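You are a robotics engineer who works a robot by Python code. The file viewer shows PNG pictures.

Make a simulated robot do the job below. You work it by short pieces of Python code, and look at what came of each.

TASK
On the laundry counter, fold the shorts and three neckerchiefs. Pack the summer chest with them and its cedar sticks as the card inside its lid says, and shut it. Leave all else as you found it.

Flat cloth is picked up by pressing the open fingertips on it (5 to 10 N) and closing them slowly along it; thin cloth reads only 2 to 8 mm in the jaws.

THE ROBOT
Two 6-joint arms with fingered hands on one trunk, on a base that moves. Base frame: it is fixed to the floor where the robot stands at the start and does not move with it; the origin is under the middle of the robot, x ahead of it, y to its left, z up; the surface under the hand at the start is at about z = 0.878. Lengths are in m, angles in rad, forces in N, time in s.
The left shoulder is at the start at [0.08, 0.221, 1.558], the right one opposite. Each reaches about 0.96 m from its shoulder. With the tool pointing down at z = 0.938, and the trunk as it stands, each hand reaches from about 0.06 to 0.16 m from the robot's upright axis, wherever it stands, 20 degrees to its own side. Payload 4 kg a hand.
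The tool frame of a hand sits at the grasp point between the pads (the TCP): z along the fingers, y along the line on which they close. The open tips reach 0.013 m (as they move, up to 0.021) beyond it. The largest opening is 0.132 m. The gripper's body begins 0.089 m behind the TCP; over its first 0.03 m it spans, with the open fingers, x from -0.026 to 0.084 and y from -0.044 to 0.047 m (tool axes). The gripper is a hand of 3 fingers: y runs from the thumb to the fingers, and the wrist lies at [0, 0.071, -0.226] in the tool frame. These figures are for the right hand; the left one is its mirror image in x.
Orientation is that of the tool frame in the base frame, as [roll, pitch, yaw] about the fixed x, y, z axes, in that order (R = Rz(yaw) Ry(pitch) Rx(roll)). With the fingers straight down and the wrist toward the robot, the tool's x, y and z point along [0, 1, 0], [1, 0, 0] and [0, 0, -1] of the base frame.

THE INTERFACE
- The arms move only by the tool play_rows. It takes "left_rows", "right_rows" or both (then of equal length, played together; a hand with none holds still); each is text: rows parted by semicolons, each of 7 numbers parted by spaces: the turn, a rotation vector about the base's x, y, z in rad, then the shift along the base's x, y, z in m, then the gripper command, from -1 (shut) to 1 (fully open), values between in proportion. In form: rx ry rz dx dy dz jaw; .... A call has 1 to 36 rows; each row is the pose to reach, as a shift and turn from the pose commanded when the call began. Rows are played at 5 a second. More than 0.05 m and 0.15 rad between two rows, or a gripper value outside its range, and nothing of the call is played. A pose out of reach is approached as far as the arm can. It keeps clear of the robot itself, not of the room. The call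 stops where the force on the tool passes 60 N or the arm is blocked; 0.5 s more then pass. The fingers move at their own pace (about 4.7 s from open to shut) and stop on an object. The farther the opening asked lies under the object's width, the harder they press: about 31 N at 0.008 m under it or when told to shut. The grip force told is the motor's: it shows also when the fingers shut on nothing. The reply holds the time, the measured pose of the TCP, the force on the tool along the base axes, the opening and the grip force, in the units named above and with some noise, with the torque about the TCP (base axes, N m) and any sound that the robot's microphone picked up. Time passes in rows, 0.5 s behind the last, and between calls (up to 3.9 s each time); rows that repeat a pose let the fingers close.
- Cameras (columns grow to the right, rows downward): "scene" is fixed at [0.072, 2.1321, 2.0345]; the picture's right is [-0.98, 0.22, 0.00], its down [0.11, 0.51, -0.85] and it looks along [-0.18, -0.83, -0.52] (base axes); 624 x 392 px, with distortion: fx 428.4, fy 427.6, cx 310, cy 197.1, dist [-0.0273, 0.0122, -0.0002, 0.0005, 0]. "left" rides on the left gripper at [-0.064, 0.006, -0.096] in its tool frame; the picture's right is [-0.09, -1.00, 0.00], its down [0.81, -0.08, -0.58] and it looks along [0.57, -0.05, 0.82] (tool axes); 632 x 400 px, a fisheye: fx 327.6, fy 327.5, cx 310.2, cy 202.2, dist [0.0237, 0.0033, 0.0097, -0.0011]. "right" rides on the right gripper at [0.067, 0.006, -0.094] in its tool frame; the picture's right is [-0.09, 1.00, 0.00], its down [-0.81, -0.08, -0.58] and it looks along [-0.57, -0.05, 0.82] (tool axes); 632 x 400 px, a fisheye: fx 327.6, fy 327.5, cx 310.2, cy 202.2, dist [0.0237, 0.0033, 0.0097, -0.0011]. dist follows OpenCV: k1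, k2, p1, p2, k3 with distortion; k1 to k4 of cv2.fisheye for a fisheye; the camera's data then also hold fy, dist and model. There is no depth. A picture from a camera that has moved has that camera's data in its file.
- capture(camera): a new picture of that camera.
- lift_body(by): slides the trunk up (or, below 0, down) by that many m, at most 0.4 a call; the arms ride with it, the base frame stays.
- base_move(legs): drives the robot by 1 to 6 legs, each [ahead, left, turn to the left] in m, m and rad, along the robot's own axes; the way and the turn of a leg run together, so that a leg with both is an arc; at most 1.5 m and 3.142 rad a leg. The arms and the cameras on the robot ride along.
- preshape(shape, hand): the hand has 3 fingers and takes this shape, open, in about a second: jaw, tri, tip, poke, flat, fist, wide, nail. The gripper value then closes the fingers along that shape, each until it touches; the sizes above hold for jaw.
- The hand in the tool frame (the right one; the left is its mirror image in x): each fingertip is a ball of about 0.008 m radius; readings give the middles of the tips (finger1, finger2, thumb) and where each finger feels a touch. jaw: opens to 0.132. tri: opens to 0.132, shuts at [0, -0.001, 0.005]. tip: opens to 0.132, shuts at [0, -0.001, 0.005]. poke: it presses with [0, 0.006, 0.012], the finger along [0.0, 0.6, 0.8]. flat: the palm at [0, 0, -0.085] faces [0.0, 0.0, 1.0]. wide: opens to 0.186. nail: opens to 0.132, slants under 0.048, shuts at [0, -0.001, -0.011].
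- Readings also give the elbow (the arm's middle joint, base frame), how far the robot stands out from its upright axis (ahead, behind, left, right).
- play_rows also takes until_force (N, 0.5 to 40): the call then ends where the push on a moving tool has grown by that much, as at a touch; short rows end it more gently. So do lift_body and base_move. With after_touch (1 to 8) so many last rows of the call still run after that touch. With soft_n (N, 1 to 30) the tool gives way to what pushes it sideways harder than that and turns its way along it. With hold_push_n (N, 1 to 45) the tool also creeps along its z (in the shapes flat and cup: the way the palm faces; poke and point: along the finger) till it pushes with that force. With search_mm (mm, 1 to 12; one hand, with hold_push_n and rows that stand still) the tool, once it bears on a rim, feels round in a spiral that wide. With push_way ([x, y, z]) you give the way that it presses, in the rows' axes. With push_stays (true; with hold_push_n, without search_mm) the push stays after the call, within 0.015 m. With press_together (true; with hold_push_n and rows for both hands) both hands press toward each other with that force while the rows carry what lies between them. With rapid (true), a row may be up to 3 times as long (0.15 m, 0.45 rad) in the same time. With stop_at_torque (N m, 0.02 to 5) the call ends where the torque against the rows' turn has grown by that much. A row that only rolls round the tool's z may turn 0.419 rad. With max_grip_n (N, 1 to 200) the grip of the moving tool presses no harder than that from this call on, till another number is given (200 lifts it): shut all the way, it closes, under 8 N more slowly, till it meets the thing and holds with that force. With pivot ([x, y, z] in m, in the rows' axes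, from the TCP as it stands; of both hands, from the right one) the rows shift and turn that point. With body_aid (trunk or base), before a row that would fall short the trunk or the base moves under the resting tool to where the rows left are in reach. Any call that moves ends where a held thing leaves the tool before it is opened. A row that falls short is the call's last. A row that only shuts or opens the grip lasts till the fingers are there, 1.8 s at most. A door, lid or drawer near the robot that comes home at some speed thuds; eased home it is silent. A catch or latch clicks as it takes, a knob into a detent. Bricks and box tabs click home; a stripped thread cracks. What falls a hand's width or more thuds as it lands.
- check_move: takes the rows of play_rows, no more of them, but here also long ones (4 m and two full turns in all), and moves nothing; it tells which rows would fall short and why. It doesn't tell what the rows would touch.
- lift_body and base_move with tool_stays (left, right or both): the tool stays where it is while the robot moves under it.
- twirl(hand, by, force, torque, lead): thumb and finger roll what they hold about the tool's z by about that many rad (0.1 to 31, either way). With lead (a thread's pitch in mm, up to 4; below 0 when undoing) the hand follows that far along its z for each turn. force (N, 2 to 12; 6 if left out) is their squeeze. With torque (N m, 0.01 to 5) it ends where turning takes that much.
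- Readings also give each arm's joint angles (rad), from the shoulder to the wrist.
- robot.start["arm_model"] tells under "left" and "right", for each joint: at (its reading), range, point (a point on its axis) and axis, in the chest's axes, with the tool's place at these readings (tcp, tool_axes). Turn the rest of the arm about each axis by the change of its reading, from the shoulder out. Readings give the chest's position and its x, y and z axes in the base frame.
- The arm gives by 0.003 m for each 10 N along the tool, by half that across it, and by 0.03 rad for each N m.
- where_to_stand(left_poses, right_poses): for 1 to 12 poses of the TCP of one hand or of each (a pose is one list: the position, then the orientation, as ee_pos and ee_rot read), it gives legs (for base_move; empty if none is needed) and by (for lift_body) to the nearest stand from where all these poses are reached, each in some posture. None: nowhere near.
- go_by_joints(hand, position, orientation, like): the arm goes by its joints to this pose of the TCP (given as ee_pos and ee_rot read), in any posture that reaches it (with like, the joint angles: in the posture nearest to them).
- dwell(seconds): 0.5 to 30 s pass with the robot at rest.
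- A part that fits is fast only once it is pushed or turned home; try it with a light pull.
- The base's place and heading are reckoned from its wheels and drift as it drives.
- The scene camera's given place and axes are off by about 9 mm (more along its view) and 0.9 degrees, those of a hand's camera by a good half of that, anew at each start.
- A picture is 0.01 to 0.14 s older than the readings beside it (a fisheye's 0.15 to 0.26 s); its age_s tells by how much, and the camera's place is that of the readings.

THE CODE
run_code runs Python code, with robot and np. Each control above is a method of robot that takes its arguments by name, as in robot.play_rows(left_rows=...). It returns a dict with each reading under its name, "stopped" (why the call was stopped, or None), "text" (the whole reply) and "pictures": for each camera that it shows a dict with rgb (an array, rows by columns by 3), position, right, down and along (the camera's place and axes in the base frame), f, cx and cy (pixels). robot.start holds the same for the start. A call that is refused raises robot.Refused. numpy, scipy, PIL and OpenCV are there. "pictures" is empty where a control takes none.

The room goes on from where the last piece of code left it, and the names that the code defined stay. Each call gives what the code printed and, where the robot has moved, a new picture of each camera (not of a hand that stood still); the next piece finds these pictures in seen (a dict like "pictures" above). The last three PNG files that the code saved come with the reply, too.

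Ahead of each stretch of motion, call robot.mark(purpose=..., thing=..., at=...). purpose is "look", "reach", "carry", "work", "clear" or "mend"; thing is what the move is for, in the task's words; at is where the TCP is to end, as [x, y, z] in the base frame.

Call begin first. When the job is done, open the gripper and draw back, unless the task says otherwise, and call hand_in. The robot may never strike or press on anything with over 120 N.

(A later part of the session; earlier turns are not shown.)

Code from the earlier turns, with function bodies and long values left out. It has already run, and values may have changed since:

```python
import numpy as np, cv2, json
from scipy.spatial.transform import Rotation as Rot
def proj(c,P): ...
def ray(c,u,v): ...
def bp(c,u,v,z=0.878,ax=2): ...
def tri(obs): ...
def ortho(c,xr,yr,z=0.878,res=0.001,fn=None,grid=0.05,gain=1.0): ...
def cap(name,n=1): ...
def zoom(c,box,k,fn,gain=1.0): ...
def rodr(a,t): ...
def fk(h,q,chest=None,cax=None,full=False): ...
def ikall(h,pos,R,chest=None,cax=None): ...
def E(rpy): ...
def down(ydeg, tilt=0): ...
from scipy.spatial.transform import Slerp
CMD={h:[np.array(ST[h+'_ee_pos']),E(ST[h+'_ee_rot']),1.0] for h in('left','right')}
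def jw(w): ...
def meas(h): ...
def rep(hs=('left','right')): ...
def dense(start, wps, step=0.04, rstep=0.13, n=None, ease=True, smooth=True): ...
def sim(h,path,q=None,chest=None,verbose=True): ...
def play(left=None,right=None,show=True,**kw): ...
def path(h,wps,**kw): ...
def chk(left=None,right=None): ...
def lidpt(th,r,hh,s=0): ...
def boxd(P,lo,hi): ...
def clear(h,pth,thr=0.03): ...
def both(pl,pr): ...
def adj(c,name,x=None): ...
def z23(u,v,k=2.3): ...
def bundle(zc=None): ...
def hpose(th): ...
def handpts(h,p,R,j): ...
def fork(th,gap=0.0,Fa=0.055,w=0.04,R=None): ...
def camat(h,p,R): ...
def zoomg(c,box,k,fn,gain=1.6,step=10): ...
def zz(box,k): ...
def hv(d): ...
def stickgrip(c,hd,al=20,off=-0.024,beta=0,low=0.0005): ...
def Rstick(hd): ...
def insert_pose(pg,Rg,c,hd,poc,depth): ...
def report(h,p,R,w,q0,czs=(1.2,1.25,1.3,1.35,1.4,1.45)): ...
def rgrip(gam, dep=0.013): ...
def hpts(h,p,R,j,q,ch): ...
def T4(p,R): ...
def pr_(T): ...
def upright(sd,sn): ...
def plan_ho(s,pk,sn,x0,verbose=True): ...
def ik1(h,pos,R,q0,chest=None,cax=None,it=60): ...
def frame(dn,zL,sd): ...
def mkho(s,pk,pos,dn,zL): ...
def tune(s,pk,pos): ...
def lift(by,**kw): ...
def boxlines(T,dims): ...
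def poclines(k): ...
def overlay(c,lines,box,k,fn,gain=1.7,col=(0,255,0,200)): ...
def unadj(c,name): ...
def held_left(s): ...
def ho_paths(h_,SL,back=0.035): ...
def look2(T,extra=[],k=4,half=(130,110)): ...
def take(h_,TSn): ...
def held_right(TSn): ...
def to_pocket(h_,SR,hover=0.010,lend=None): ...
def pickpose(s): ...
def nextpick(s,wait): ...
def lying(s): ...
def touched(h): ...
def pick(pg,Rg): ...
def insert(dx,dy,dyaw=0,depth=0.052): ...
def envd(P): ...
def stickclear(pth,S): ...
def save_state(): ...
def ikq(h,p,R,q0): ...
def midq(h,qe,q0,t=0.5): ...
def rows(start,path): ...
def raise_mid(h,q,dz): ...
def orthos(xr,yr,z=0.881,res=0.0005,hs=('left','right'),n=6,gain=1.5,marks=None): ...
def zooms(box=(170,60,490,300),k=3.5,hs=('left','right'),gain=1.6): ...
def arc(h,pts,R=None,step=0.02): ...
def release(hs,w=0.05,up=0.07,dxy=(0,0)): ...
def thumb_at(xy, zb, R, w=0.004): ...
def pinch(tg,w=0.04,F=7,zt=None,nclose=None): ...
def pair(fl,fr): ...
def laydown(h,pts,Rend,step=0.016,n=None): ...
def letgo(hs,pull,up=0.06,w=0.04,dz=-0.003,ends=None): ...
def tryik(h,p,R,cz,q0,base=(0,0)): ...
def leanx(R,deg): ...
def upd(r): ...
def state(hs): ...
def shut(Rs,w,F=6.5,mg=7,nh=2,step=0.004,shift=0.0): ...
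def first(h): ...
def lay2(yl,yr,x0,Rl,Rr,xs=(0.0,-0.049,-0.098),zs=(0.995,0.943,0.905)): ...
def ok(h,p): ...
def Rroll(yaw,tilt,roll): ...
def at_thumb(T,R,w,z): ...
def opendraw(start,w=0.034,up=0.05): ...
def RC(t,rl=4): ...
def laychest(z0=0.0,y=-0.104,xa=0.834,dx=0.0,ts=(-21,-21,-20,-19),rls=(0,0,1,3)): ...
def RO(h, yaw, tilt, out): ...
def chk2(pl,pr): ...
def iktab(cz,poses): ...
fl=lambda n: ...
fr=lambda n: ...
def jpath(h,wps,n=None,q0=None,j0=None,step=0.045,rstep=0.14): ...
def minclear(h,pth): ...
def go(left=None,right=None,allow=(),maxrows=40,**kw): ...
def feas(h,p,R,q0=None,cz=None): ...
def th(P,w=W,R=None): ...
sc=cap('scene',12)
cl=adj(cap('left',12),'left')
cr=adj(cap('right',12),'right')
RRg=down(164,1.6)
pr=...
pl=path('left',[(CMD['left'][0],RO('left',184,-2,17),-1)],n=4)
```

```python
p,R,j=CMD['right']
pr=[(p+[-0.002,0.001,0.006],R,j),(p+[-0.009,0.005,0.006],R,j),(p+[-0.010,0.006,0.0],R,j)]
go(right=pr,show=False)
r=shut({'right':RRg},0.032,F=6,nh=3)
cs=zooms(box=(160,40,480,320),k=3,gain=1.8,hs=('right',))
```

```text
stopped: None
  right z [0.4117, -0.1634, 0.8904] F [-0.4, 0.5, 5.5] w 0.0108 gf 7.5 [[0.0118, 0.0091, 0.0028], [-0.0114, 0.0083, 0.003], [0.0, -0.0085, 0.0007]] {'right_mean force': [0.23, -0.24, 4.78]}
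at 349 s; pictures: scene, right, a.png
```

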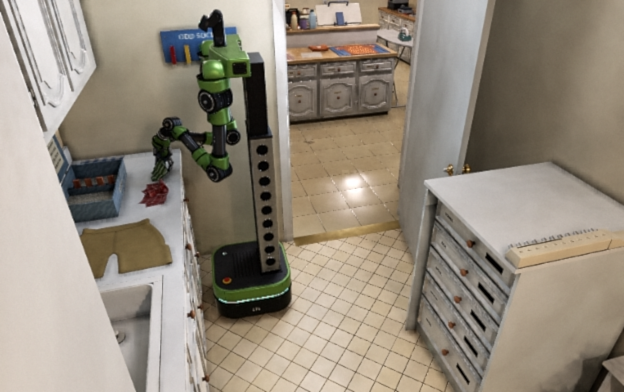

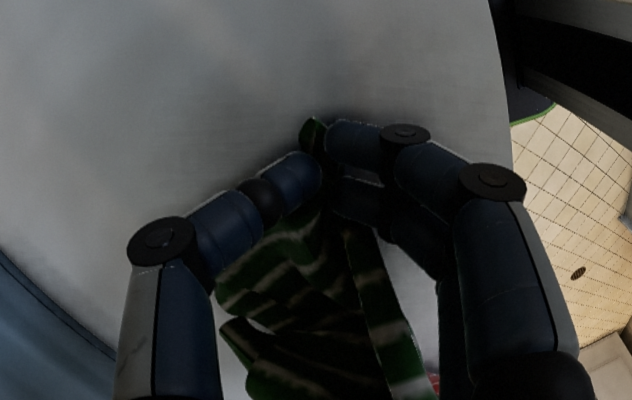

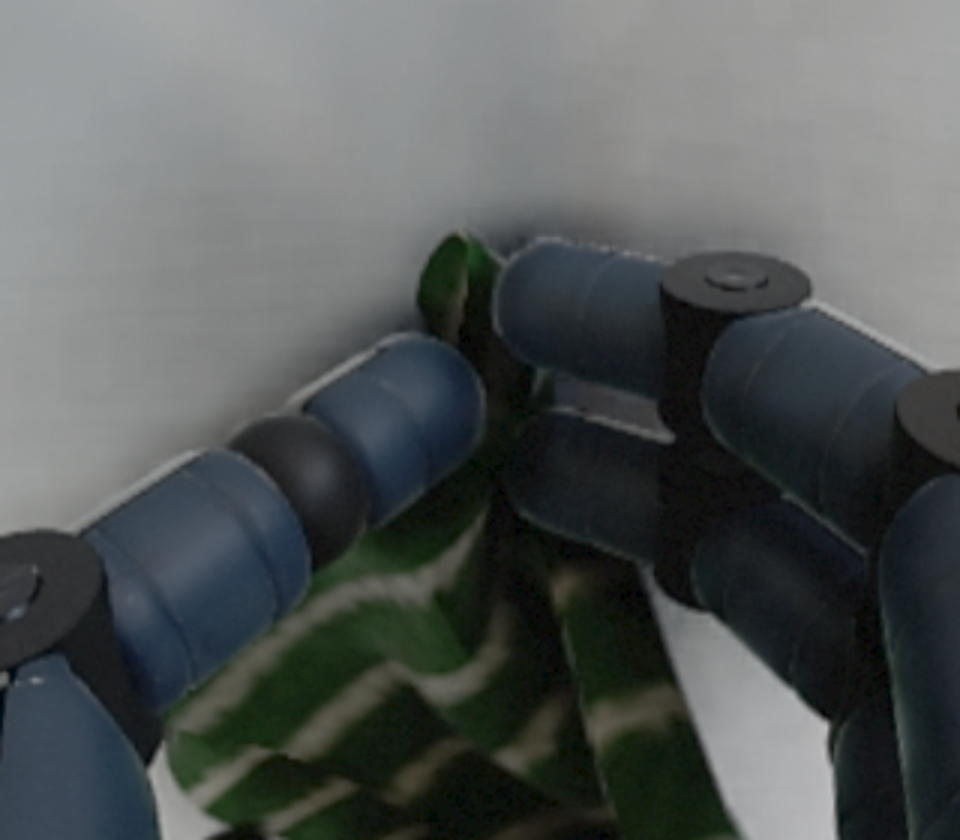

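```python
robot.mark(purpose="mend",thing="green neckerchief",at=[0.495,-0.30,1.04])
f=first('right')
RLh=down(162,1);RRh=RO('right',152,0,-4)
pr=f+dense(f[-1],[([0.42,-0.185,0.95],down(160,1),-1),([0.455,-0.25,1.02],RO('right',154,0,-3),-1),([0.495,-0.300,1.04],RRh,-1)],step=0.02)
pl=[tuple(CMD['left'])]*2+dense(CMD['left'],[([0.42,-0.065,1.015],RO('left',180,-2,15),-1),([0.49,-0.09,1.035],RO('left',170,0,6),-1),([0.557,-0.128,1.04],RLh,-1)],n=len(pr)-2)
print([round(float(np.linalg.norm(a[0]-b[0])),3) for a,b in zip(pl,pr)])
clear('left',pl);clear('right',pr);both(pl,pr);go(pl,pr,max_grip_n=18);state(['left','right'])
cs=zooms(box=(120,0,520,400),k=2.4,gain=1.7)
sc=cap('scene',12);zoom(sc,(110,120,180,190),13,'c.png',1.3);
```

```text
[0.152, 0.15, 0.146, 0.141, 0.139, 0.138, 0.139, 0.143, 0.147, 0.154, 0.161, 0.168, 0.174, 0.18, 0.183]
left n 15 bad rows [] maxerr 0.0002 max dq 0.07 qend [-0.67  0.54  1.63 -0.22 -1.52 -2.85] q5 range -1.61 -1.52 wrist [ 0.31 -0.11  1.22] [ 0.49 -0.01  1.27]
   near: {}
right n 15 bad rows [] maxerr 0.0002 max dq 0.06 qend [0.09 0.16 2.21 2.83 1.72 0.22] q5 range 1.34 1.73 wrist [ 0.35 -0.25  1.12] [ 0.44 -0.15  1.27]
   near: {'counter': (0.001, 'f1', 0)}
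   arms apart: (0.028, 0, (np.int64(9), np.int64(13)))
t 353.1 stopped stopped in row 15 (right hand): the held thing left the tool; the commanded pose is now the measured one chest [0.0015, -0.0006, 1.4101]
  left pos [0.5565, -0.1274, 1.0362] rot [3.124, -0.004, -1.887] F [-0.5, 0.1, -1.6] T [-0.01, -0.16, -0.05] w 0.003 gf 17.7 q [-0.67, 0.524, 0.0, 1.639, -0.22, -1.513, -2.847]
  right pos [0.4958, -0.3014, 1.0375] rot [3.14, -0.073, -2.059] F [0.0, -0.1, -0.1] T [0.01, 0.0, 0.01] w 0.0016 gf 17.7 q [0.089, 0.155, 0.0, 2.211, 2.831, 1.719, 0.223]
Traceback (most recent call last):
  File "code160", line 7, in <module>
    clear('left',pl);clear('right',pr);both(pl,pr);go(pl,pr,max_grip_n=18);state(['left','right'])
                                                   ~~^^^^^^^^^^^^^^^^^^^^^
  File "code135", line 31, in go
    if r['stopped'] and 'until_force' not in kw: raise RuntimeError(r['stopped'])
                                                 ^^^^^^^^^^^^^^^^^^^^^^^^^^^^^^^^
RuntimeError: stopped in row 15 (right hand): the held thing left the tool; the commanded pose is now the measured one
at 353 s; pictures: scene, right, left
```

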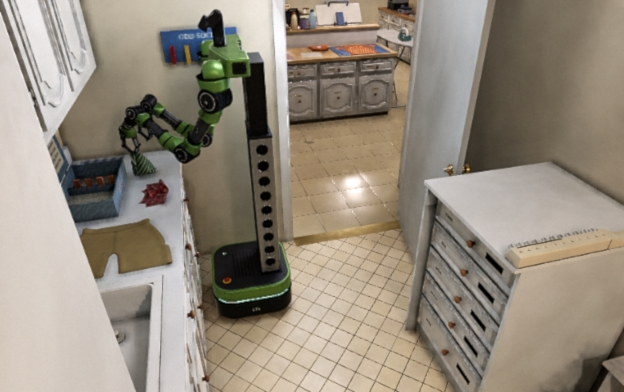

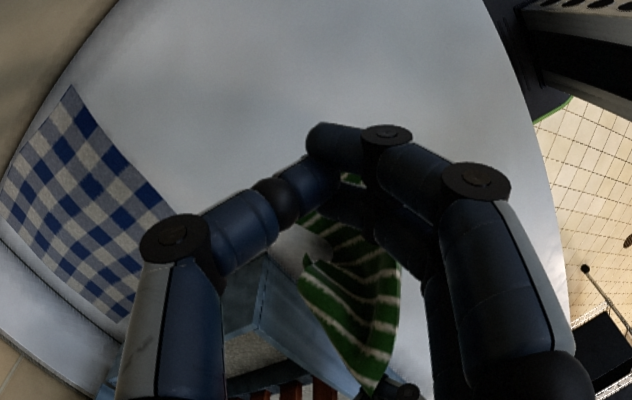

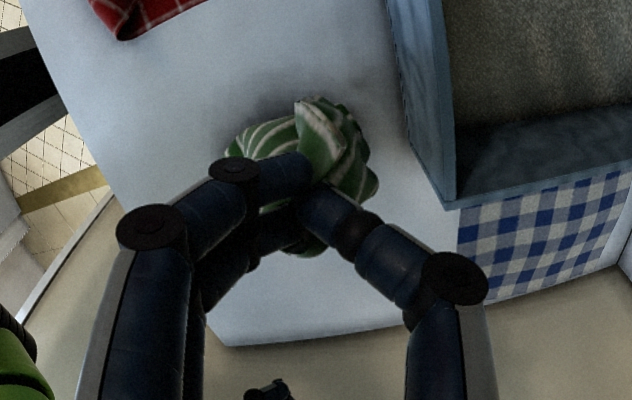

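```python
cl=adj(cap('left',12),'left');cr=adj(cap('right',12),'right')
zoomg(cr,(260,140,460,400),4,'b.png',1.9,step=20);zoomg(cl,(200,70,420,290),4.5,'c.png',1.6,step=20)
sc=cap('scene',12);zoom(sc,(115,125,175,185),15,'a.png',1.3);
```

```text
at 354 s; pictures: b.png, c.png, a.png
```

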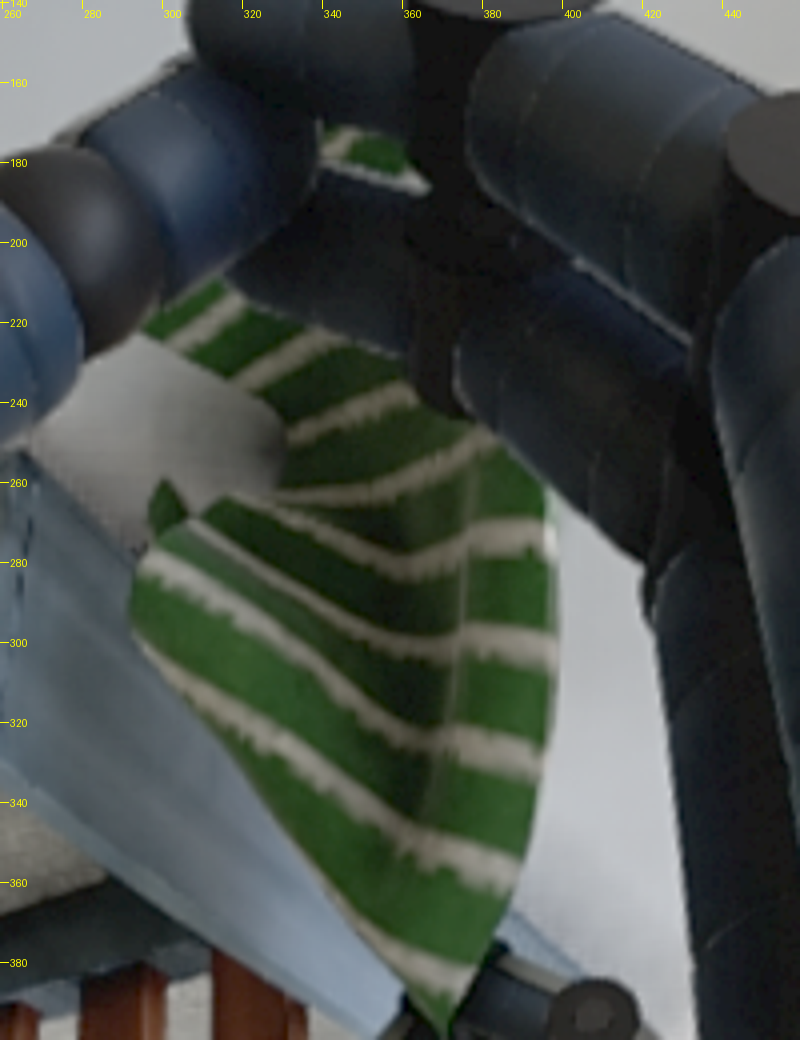

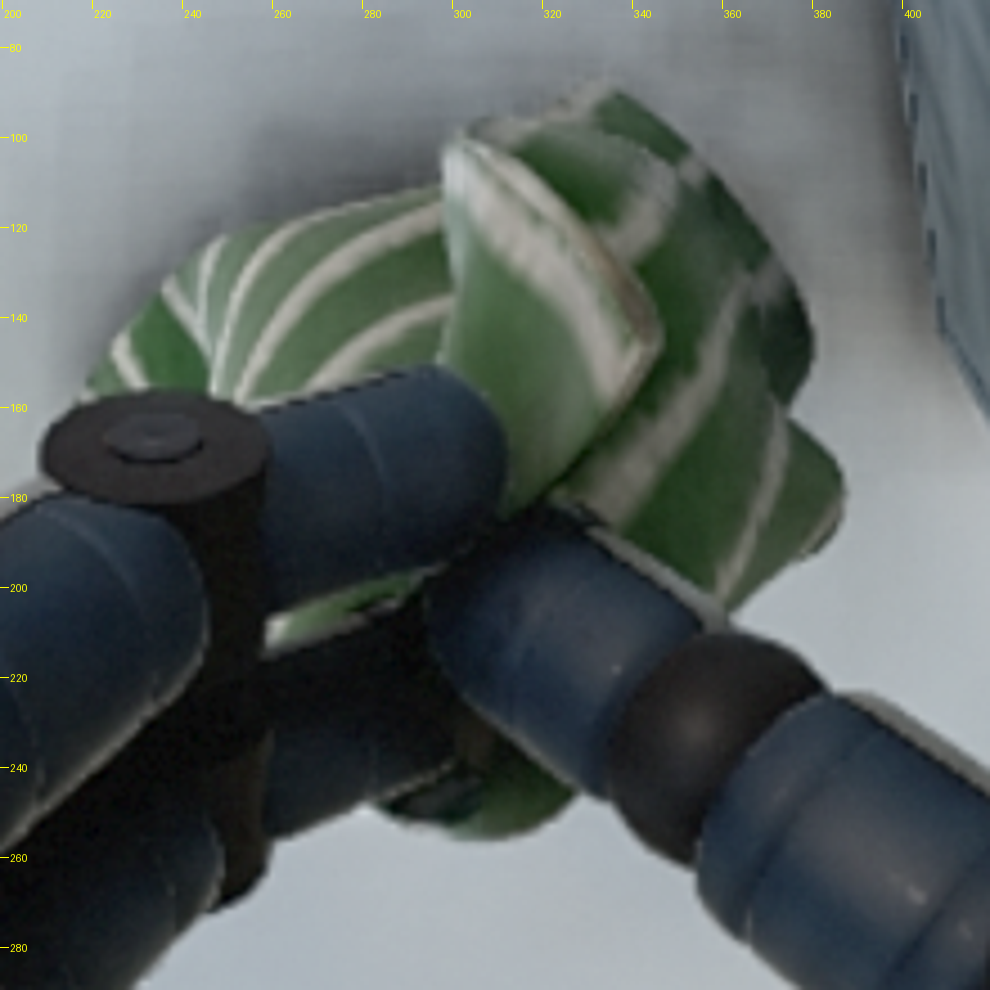

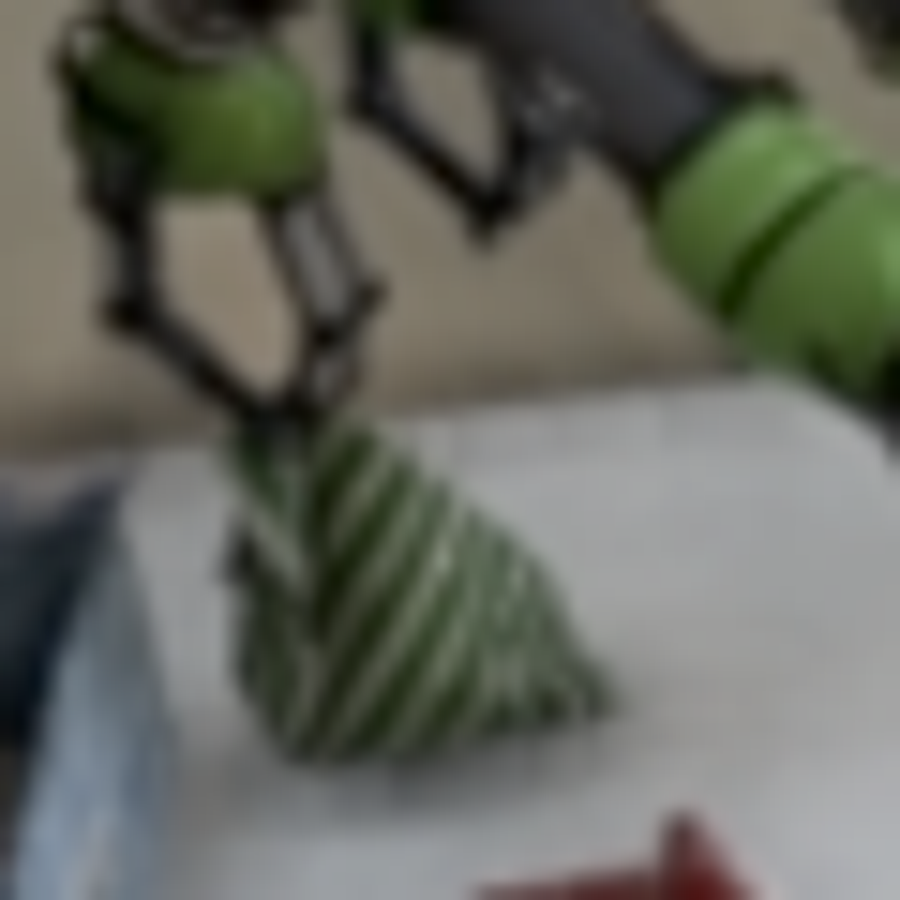

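```python
for u in ((345,170),(296,222),(385,250),(398,280)): print(np.round(bp(cr,*u,0.885),3))
robot.mark(purpose="mend",thing="green neckerchief",at=[0.47,-0.225,0.895])
pr=path('right',[([0.475,-0.265,0.955],down(152,1.5),jw(0.05))],n=9)
both([tuple(CMD['left'])],pr);go(right=pr)
cr=adj(cap('right',12),'right');zoomg(cr,(200,40,500,400),2.8,'b.png',1.9,step=20)
ortho(cr,(0.38,0.62),(-0.30,-0.08),z=0.885,res=0.00025,fn='a.png',gain=1.9);
```

```text
[ 0.514 -0.228  0.885]
[ 0.581 -0.206  0.885]
[ 0.524 -0.127  0.885]
[ 0.53  -0.078  0.885]
   arms apart: (0.052, 2, (np.int64(13), np.int64(13)))
t 357.4 stopped None chest [0.0015, -0.0007, 1.4101]
  right pos [0.4742, -0.2644, 0.9554] rot [3.117, -0.003, -2.059] F [0.1, 0.1, 0.1] T [-0.03, 0.02, 0.0] w 0.0501 gf 0.0 q [0.035, -0.031, 0.0, 2.162, 2.861, 1.51, 0.379]
at 357 s; pictures: scene, right, b.png, a.png
```

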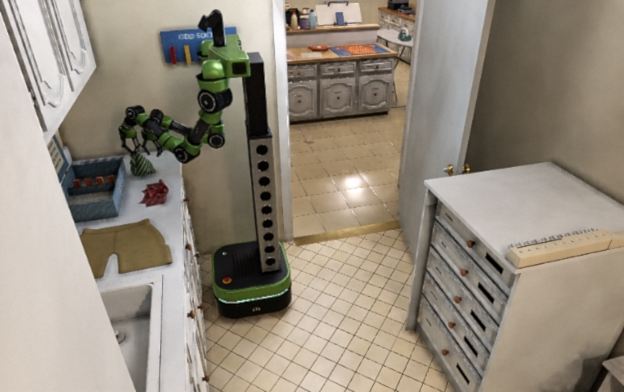

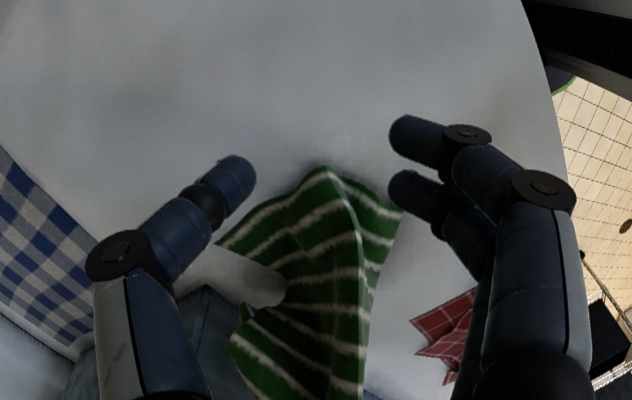

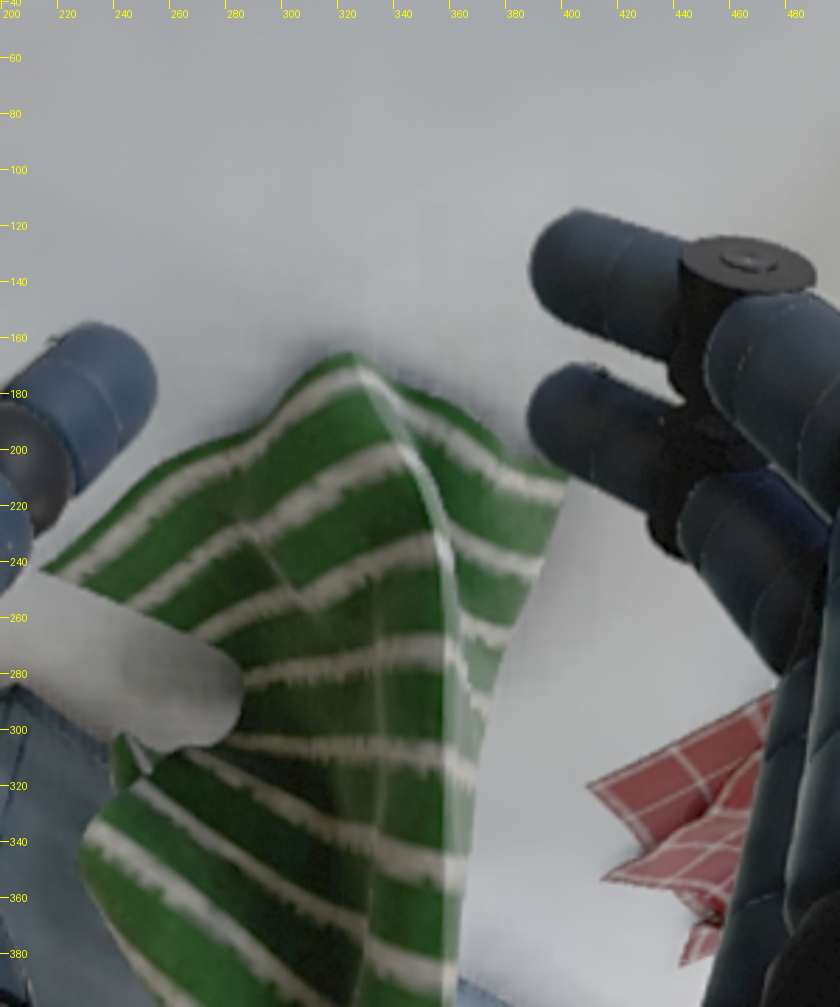

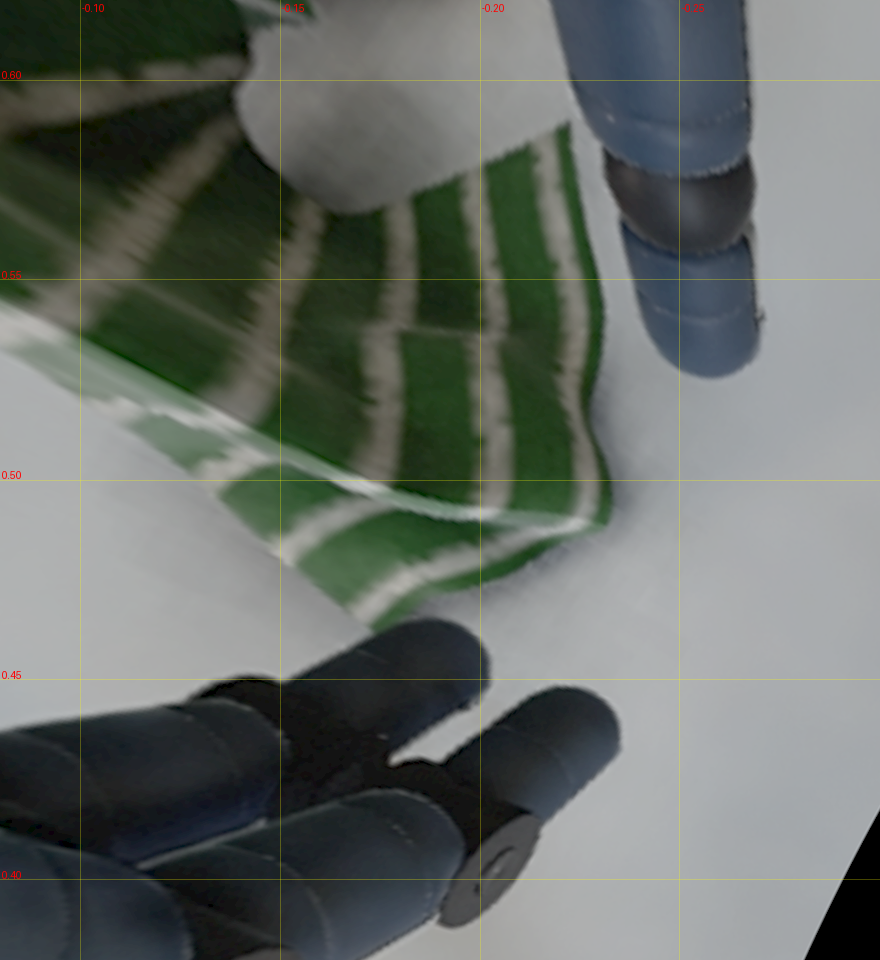

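```python
o=cr['position'];print(o)
for z0 in (0.885,0.890):
    P=bp(cr,328,173,z0);out=[P]
    for p in ((345,202),(357,235),(360,272),(360,312)):
        d=0.0197;r_=ray(cr,*p);r_=r_/np.linalg.norm(r_);b=(P-o)@r_;h2=d*d-np.linalg.norm(P-o-b*r_)**2
        P=o+(b-np.sqrt(max(h2,0)))*r_;out.append(P)
    print(np.round(out,3).tolist(),np.linalg.norm(out[-1]-CMD['left'][0]).round(3))
print([ (yw,feas('right',[0.483,-0.215,0.9],down(yw,1.5)) is not None) for yw in (158,160,162,164)])
```

```text
[ 0.4474 -0.3168  1.0589]
[[0.49, -0.226, 0.885], [0.489, -0.209, 0.896], [0.491, -0.193, 0.91], [0.499, -0.18, 0.927], [0.507, -0.168, 0.946]] 0.111
[[0.489, -0.229, 0.89], [0.488, -0.212, 0.901], [0.49, -0.196, 0.914], [0.497, -0.184, 0.93], [0.505, -0.173, 0.949]] 0.111
[(158, True), (160, False), (162, False), (164, False)]
at 357 s; pictures: none, as the robot has not moved
```

```python
RRg=RO('right',161,1.5,-3)
pr=path('right',[([0.486,-0.225,0.925],RO('right',157,1.5,-2),jw(0.036)),([0.4895,-0.200,0.8985],RRg,jw(0.03))],step=0.016)
pl=path('left',[(CMD['left'][0],RO('left',166,1,12),-1)],n=4)
both(pl,pr);go(pl,pr,show=False)
c0=adj(cap('right',6),'right');zoom(c0,(160,40,480,320),3,'a.png',1.8)
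p,R,j=CMD['right']
pr=[(p,R,jw(x)) for x in np.linspace(0.03,0,8)[1:]]+[(p,R,-1)]
go(right=pr,max_grip_n=15);state(['right'])
c0=adj(cap('right',6),'right');zoom(c0,(160,40,480,320),3,'b.png',1.8);
```

```text
arms apart: (0.031, 6, (np.int64(6), np.int64(12)))
t 361.2 stopped None chest [0.0016, -0.0005, 1.4101]
  right pos [0.4883, -0.2002, 0.899] rot [3.114, -0.054, -1.906] F [0.4, -0.3, -0.1] T [0.02, 0.06, 0.01] w 0.0087 gf 15.5 q [-0.152, -0.04, 0.0, 1.993, 2.8, 1.372, 0.435]
  right z [0.4883, -0.2002, 0.899] F [0.4, -0.3, -0.1] w 0.0087 gf 15.5 [[0.0119, 0.0065, 0.0034], [-0.0126, 0.0074, 0.0025], [0.0002, -0.0058, 0.0002]] {'right_mean force': [0.45, -0.28, -0.12]}
at 361 s; pictures: scene, right, left, a.png, b.png
```

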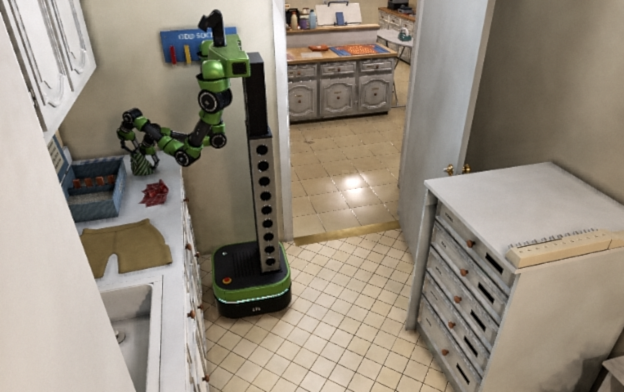

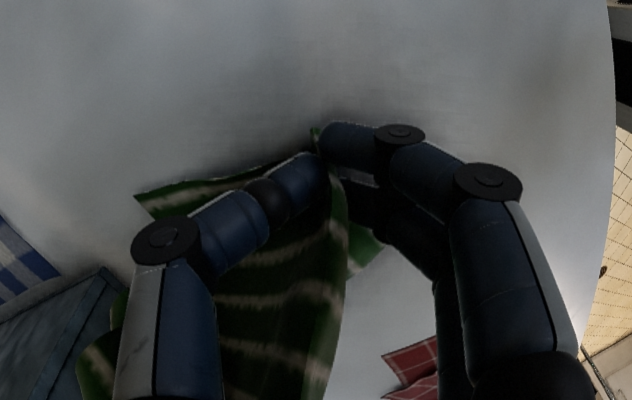

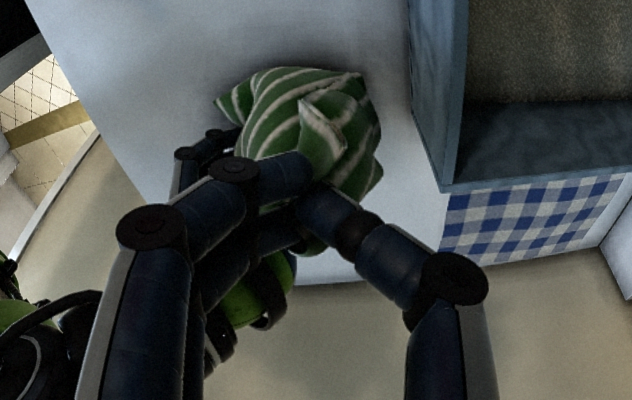

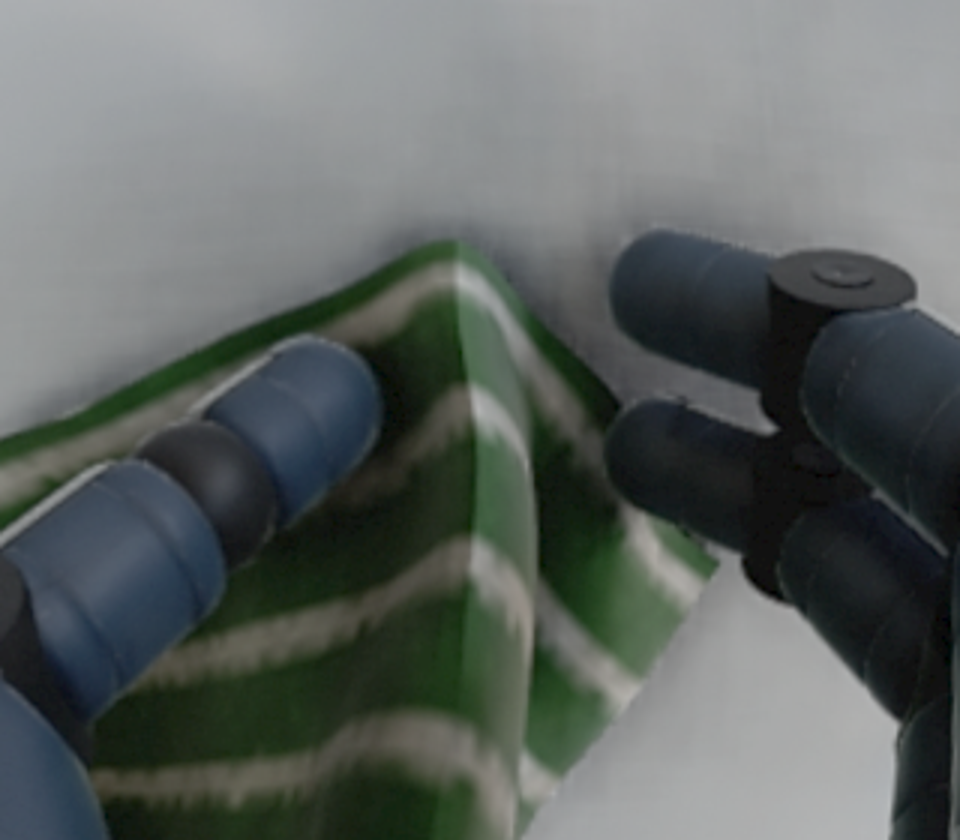

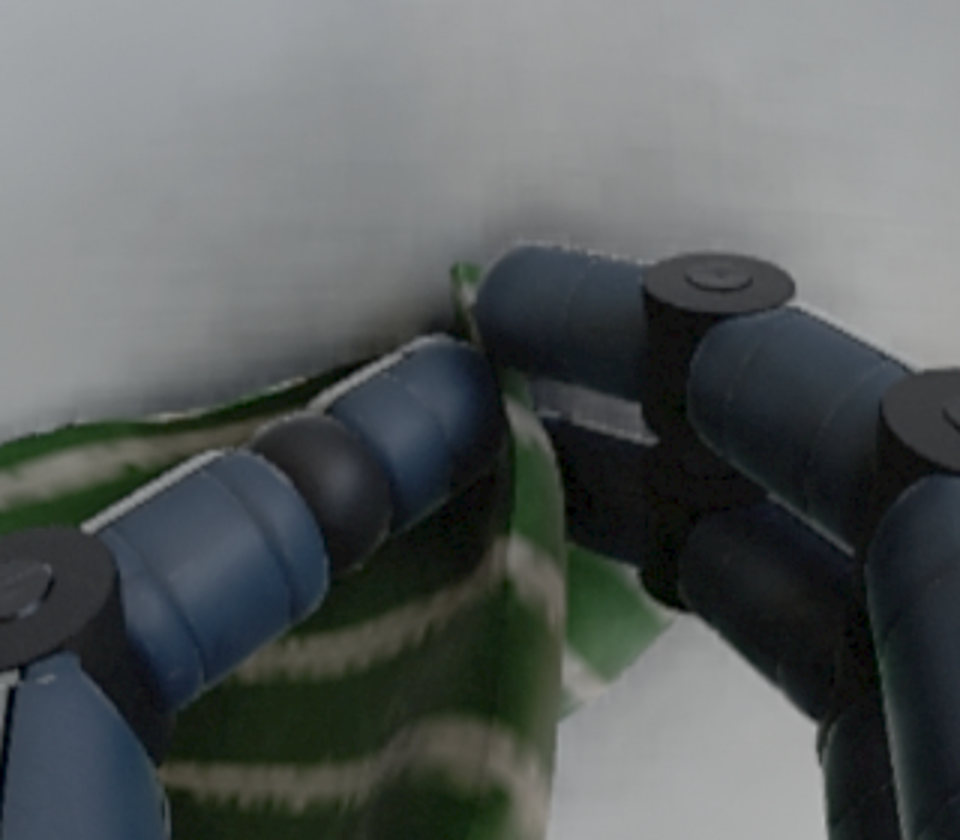

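```python
robot.mark(purpose="mend",thing="green neckerchief",at=[0.497,-0.288,1.045])
pL=CMD['left'][0].copy();p0=CMD['right'][0].copy();p1=np.array([0.497,-0.288,1.045]);pL1=np.array([0.555,-0.128,1.048])
n=12;pr=[];pl=[]
sl=Slerp([0,1],Rot.from_matrix([CMD['right'][1],RO('right',153,0,-4)]));sL=Slerp([0,1],Rot.from_matrix([CMD['left'][1],down(162,1)]))
for i in range(1,n+1):
    t=(1-np.cos(np.pi*i/n))/2;L=pL+(pL1-pL)*t;v=(p0+(p1-p0)*t)-L;v=v/np.linalg.norm(v)*(0.169-0.004*np.sin(np.pi*t))
    pr.append((L+v,sl(t).as_matrix(),-1));pl.append((L,sL(t**2).as_matrix(),-1))
clear('right',pr);both(pl,pr);go(pl,pr,max_grip_n=25);state(['left','right'])
cs=zooms(box=(120,0,520,400),k=2.4,gain=1.7)
sc=cap('scene',12);zoom(sc,(110,120,180,190),13,'c.png',1.3);
```

```text
right n 12 bad rows [] maxerr 0.0001 max dq 0.06 qend [0.05 0.17 2.22 2.82 1.74 0.23] q5 range 1.37 1.74 wrist [ 0.43 -0.24  1.13] [ 0.44 -0.17  1.27]
   near: {'counter': (0.009, 'f2', 0)}
   arms apart: (0.032, 0, (np.int64(6), np.int64(12)))
t 364.0 stopped None chest [0.0017, -0.0006, 1.4101]
  left pos [0.5547, -0.1282, 1.0483] rot [3.121, 0.003, -1.885] F [-0.2, -0.6, -2.4] T [0.11, -0.15, -0.03] w 0.003 gf 25.1 q [-0.675, 0.539, 0.0, 1.651, -0.227, -1.546, -2.852]
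  right pos [0.4967, -0.287, 1.0445] rot [3.138, -0.07, -2.042] F [0.0, -0.1, -0.5] T [0.0, 0.0, 0.0] w 0.0064 gf 25.1 q [0.054, 0.166, 0.0, 2.224, 2.824, 1.745, 0.23]
  left z [0.5547, -0.1282, 1.0483] F [-0.2, -0.6, -2.4] w 0.003 gf 25.1 [[-0.0127, 0.006, 0.0031], [0.0125, 0.005, 0.0043], [-0.0003, -0.0044, 0.0009]] {}
  right z [0.4967, -0.287, 1.0445] F [0.0, -0.1, -0.5] w 0.0064 gf 25.1 [[0.0123, 0.0064, 0.0025], [-0.0122, 0.0061, 0.0031], [0.0002, -0.0058, 0.0002]] {}
at 365 s; pictures: scene, right, left, a.png, b.png, c.png
```

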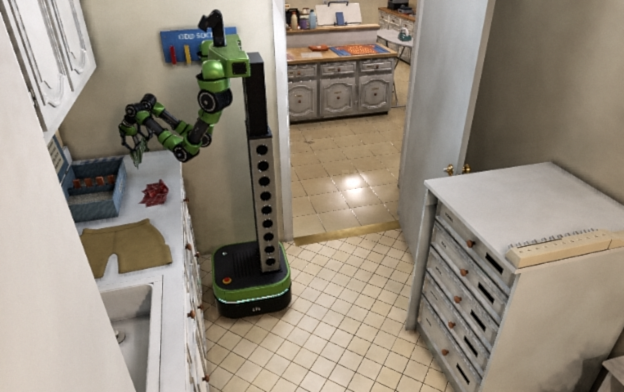

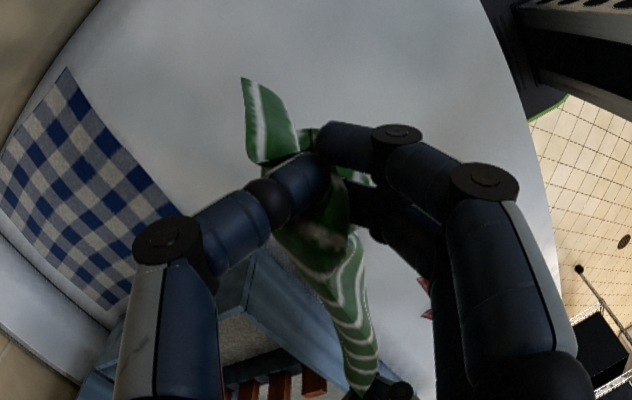

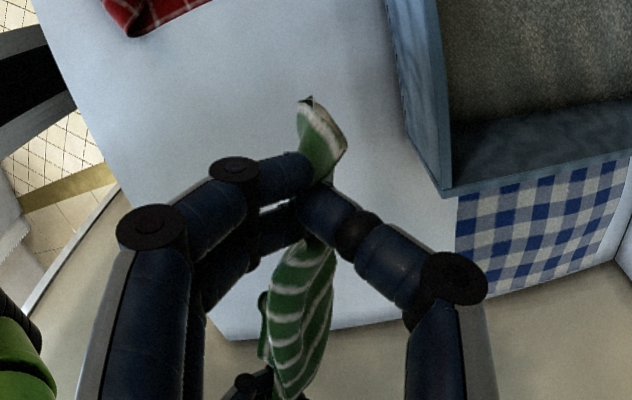

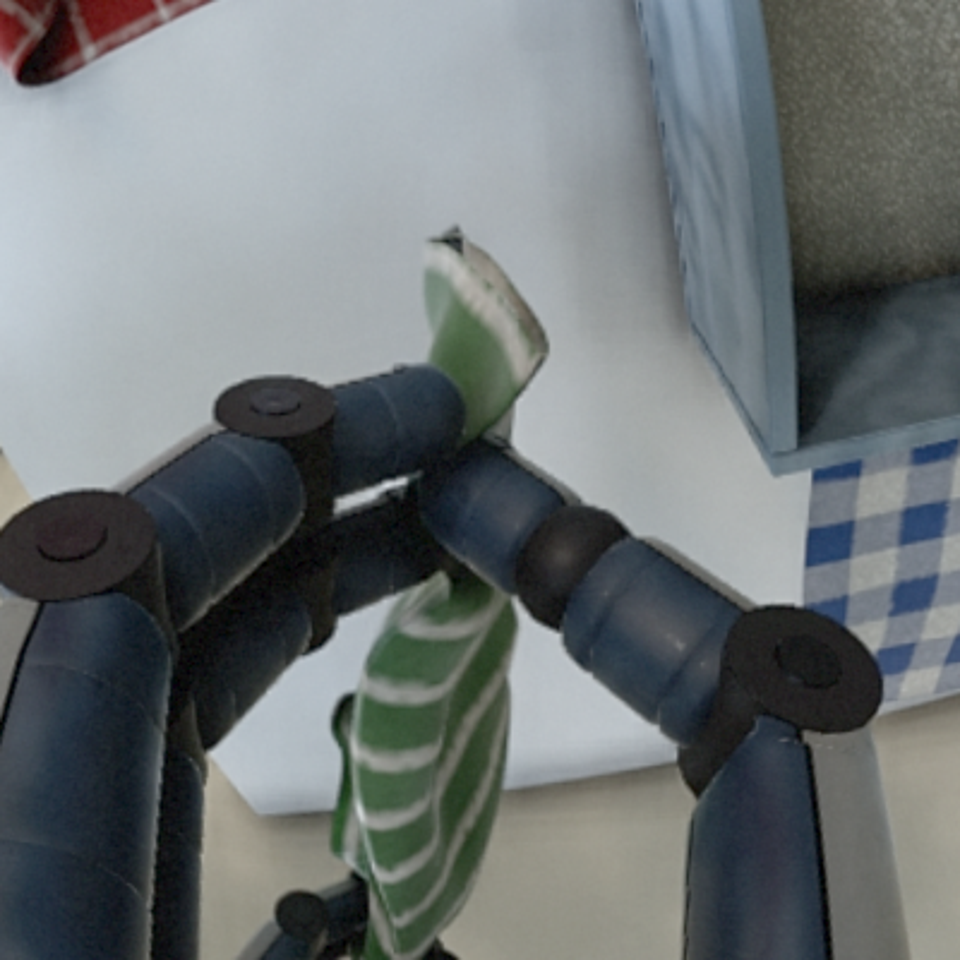

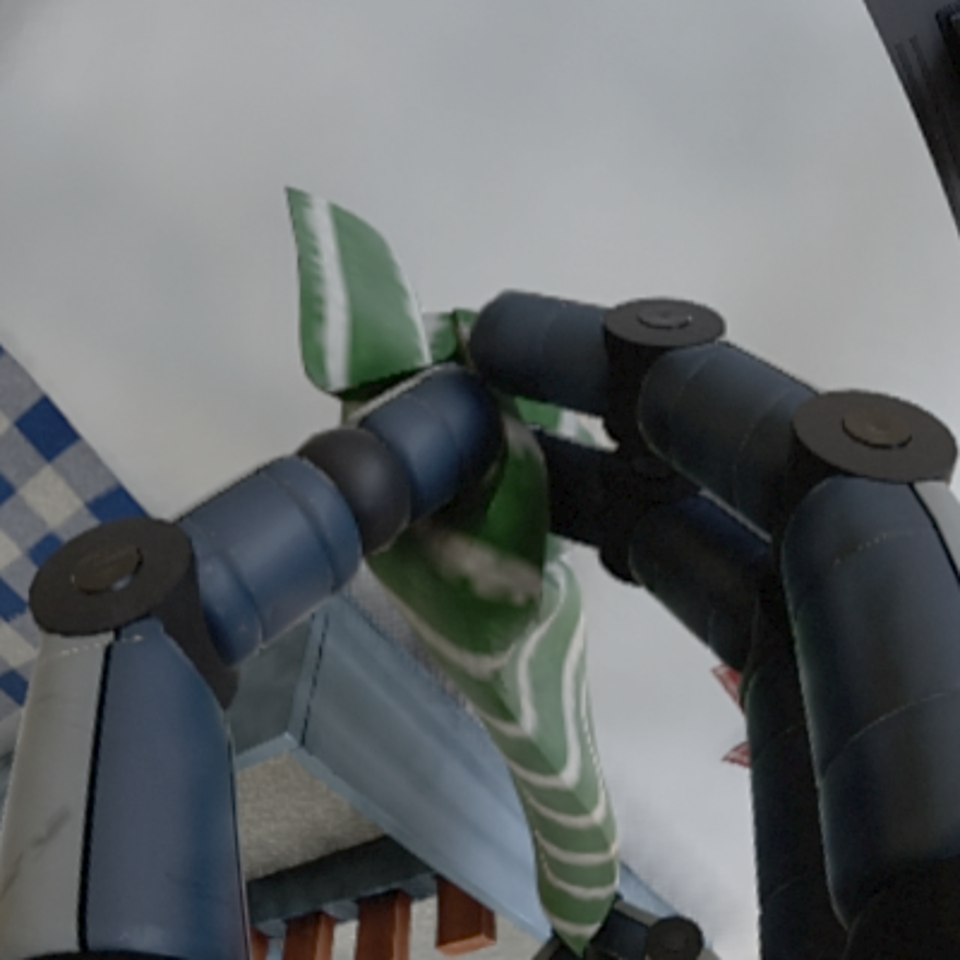

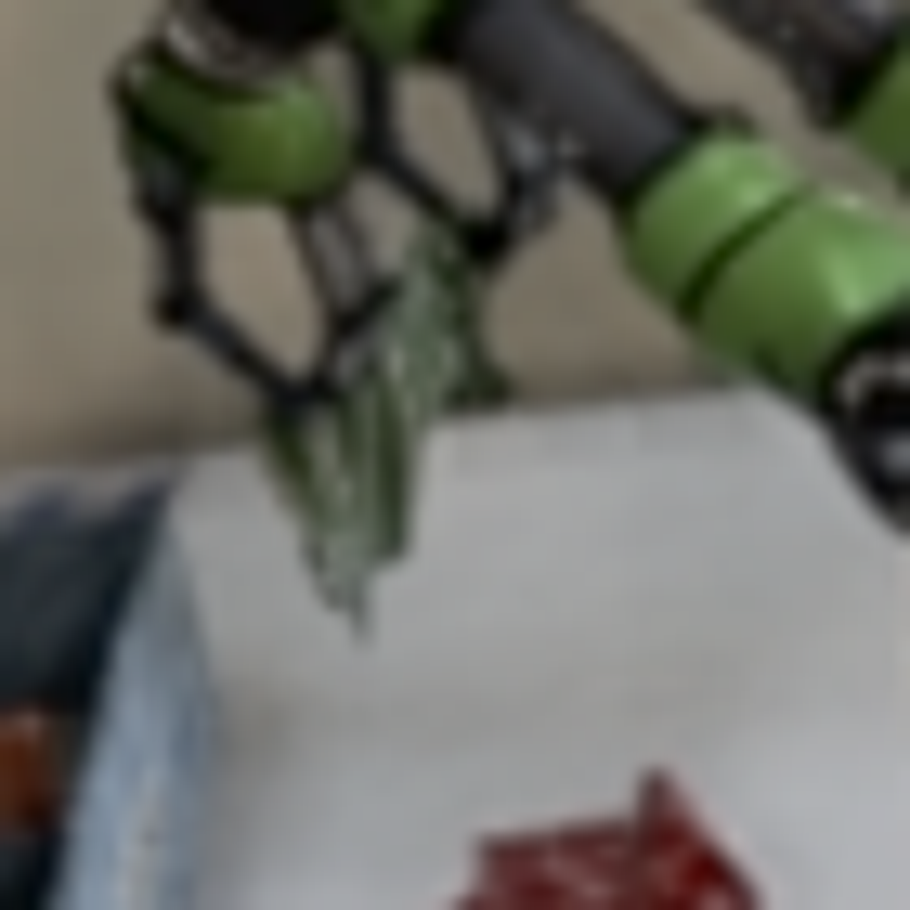

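```python
def lay2h(c,hd,d,Rl,Rr,ss=(0.108,0.10,0.052,0.0),zs=(1.02,0.995,0.943,0.905),Rl0=None):
    u=np.array([np.cos(np.radians(hd)),np.sin(np.radians(hd))]);v=np.array([-u[1],u[0]])*-1  # u: toward robot; v: to the left
    P=lambda s,z,m:np.r_[np.array(c)-u*s+m*v*d/2,z]
    fl=lambda n:laydown('left',[P(s,z,1) for s,z in zip(ss,zs)],Rl,n=n)
    fr=lambda n:laydown('right',[P(s,z,-1) for s,z in zip(ss,zs)],Rr,n=n)
    return pair(fl,fr)
robot.mark(purpose="work",thing="green neckerchief",at=[0.395,-0.266,0.905])
pl,pr=lay2h((0.426,-0.18),160,0.182,down(162,-20),down(158,-20))
print(np.round(pl[-1][0],3),np.round(pr[-1][0],3));clear('left',pl);clear('right',pr);both(pl,pr);go(pl,pr)
cs=orthos((0.32,0.62),(-0.38,-0.03),z=0.884,res=0.0004)
```

```text
[ 0.457 -0.094  0.905] [ 0.395 -0.266  0.905]
left n 13 bad rows [] maxerr 0.0002 max dq 0.08 qend [-0.84 -0.04  1.89 -0.56 -0.96 -2.51] q5 range -1.5 -0.96 wrist [ 0.32 -0.11  1.09] [ 0.49 -0.05  1.27]
   near: {'counter': (0.012, 'f1', 12)}
right n 13 bad rows [] maxerr 0.0000 max dq 0.11 qend [-0.05 -0.54  2.29  2.62  0.82  0.6 ] q5 range 0.82 1.7 wrist [ 0.26 -0.25  1.09] [ 0.44 -0.21  1.26]
   near: {'counter': (0.012, 'f1', 12)}
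   arms apart: (0.045, 0, (np.int64(13), np.int64(13)))
t 368.7 stopped None chest [0.0006, -0.0004, 1.4101]
  left pos [0.4568, -0.0945, 0.9058] rot [-2.794, 0.002, -1.884] F [0.1, -1.4, -2.4] T [0.14, -0.23, 0.03] w 0.003 gf 25.1 q [-0.846, -0.04, 0.0, 1.897, -0.567, -0.96, -2.505]
  right pos [0.3944, -0.2657, 0.9052] rot [-2.796, 0.0, -1.955] F [0.4, 0.6, 0.4] T [-0.05, 0.08, -0.03] w 0.0064 gf 25.2 q [-0.049, -0.545, 0.0, 2.295, 2.625, 0.822, 0.597]
at 369 s; pictures: scene, right, left, a.png, b.png
```

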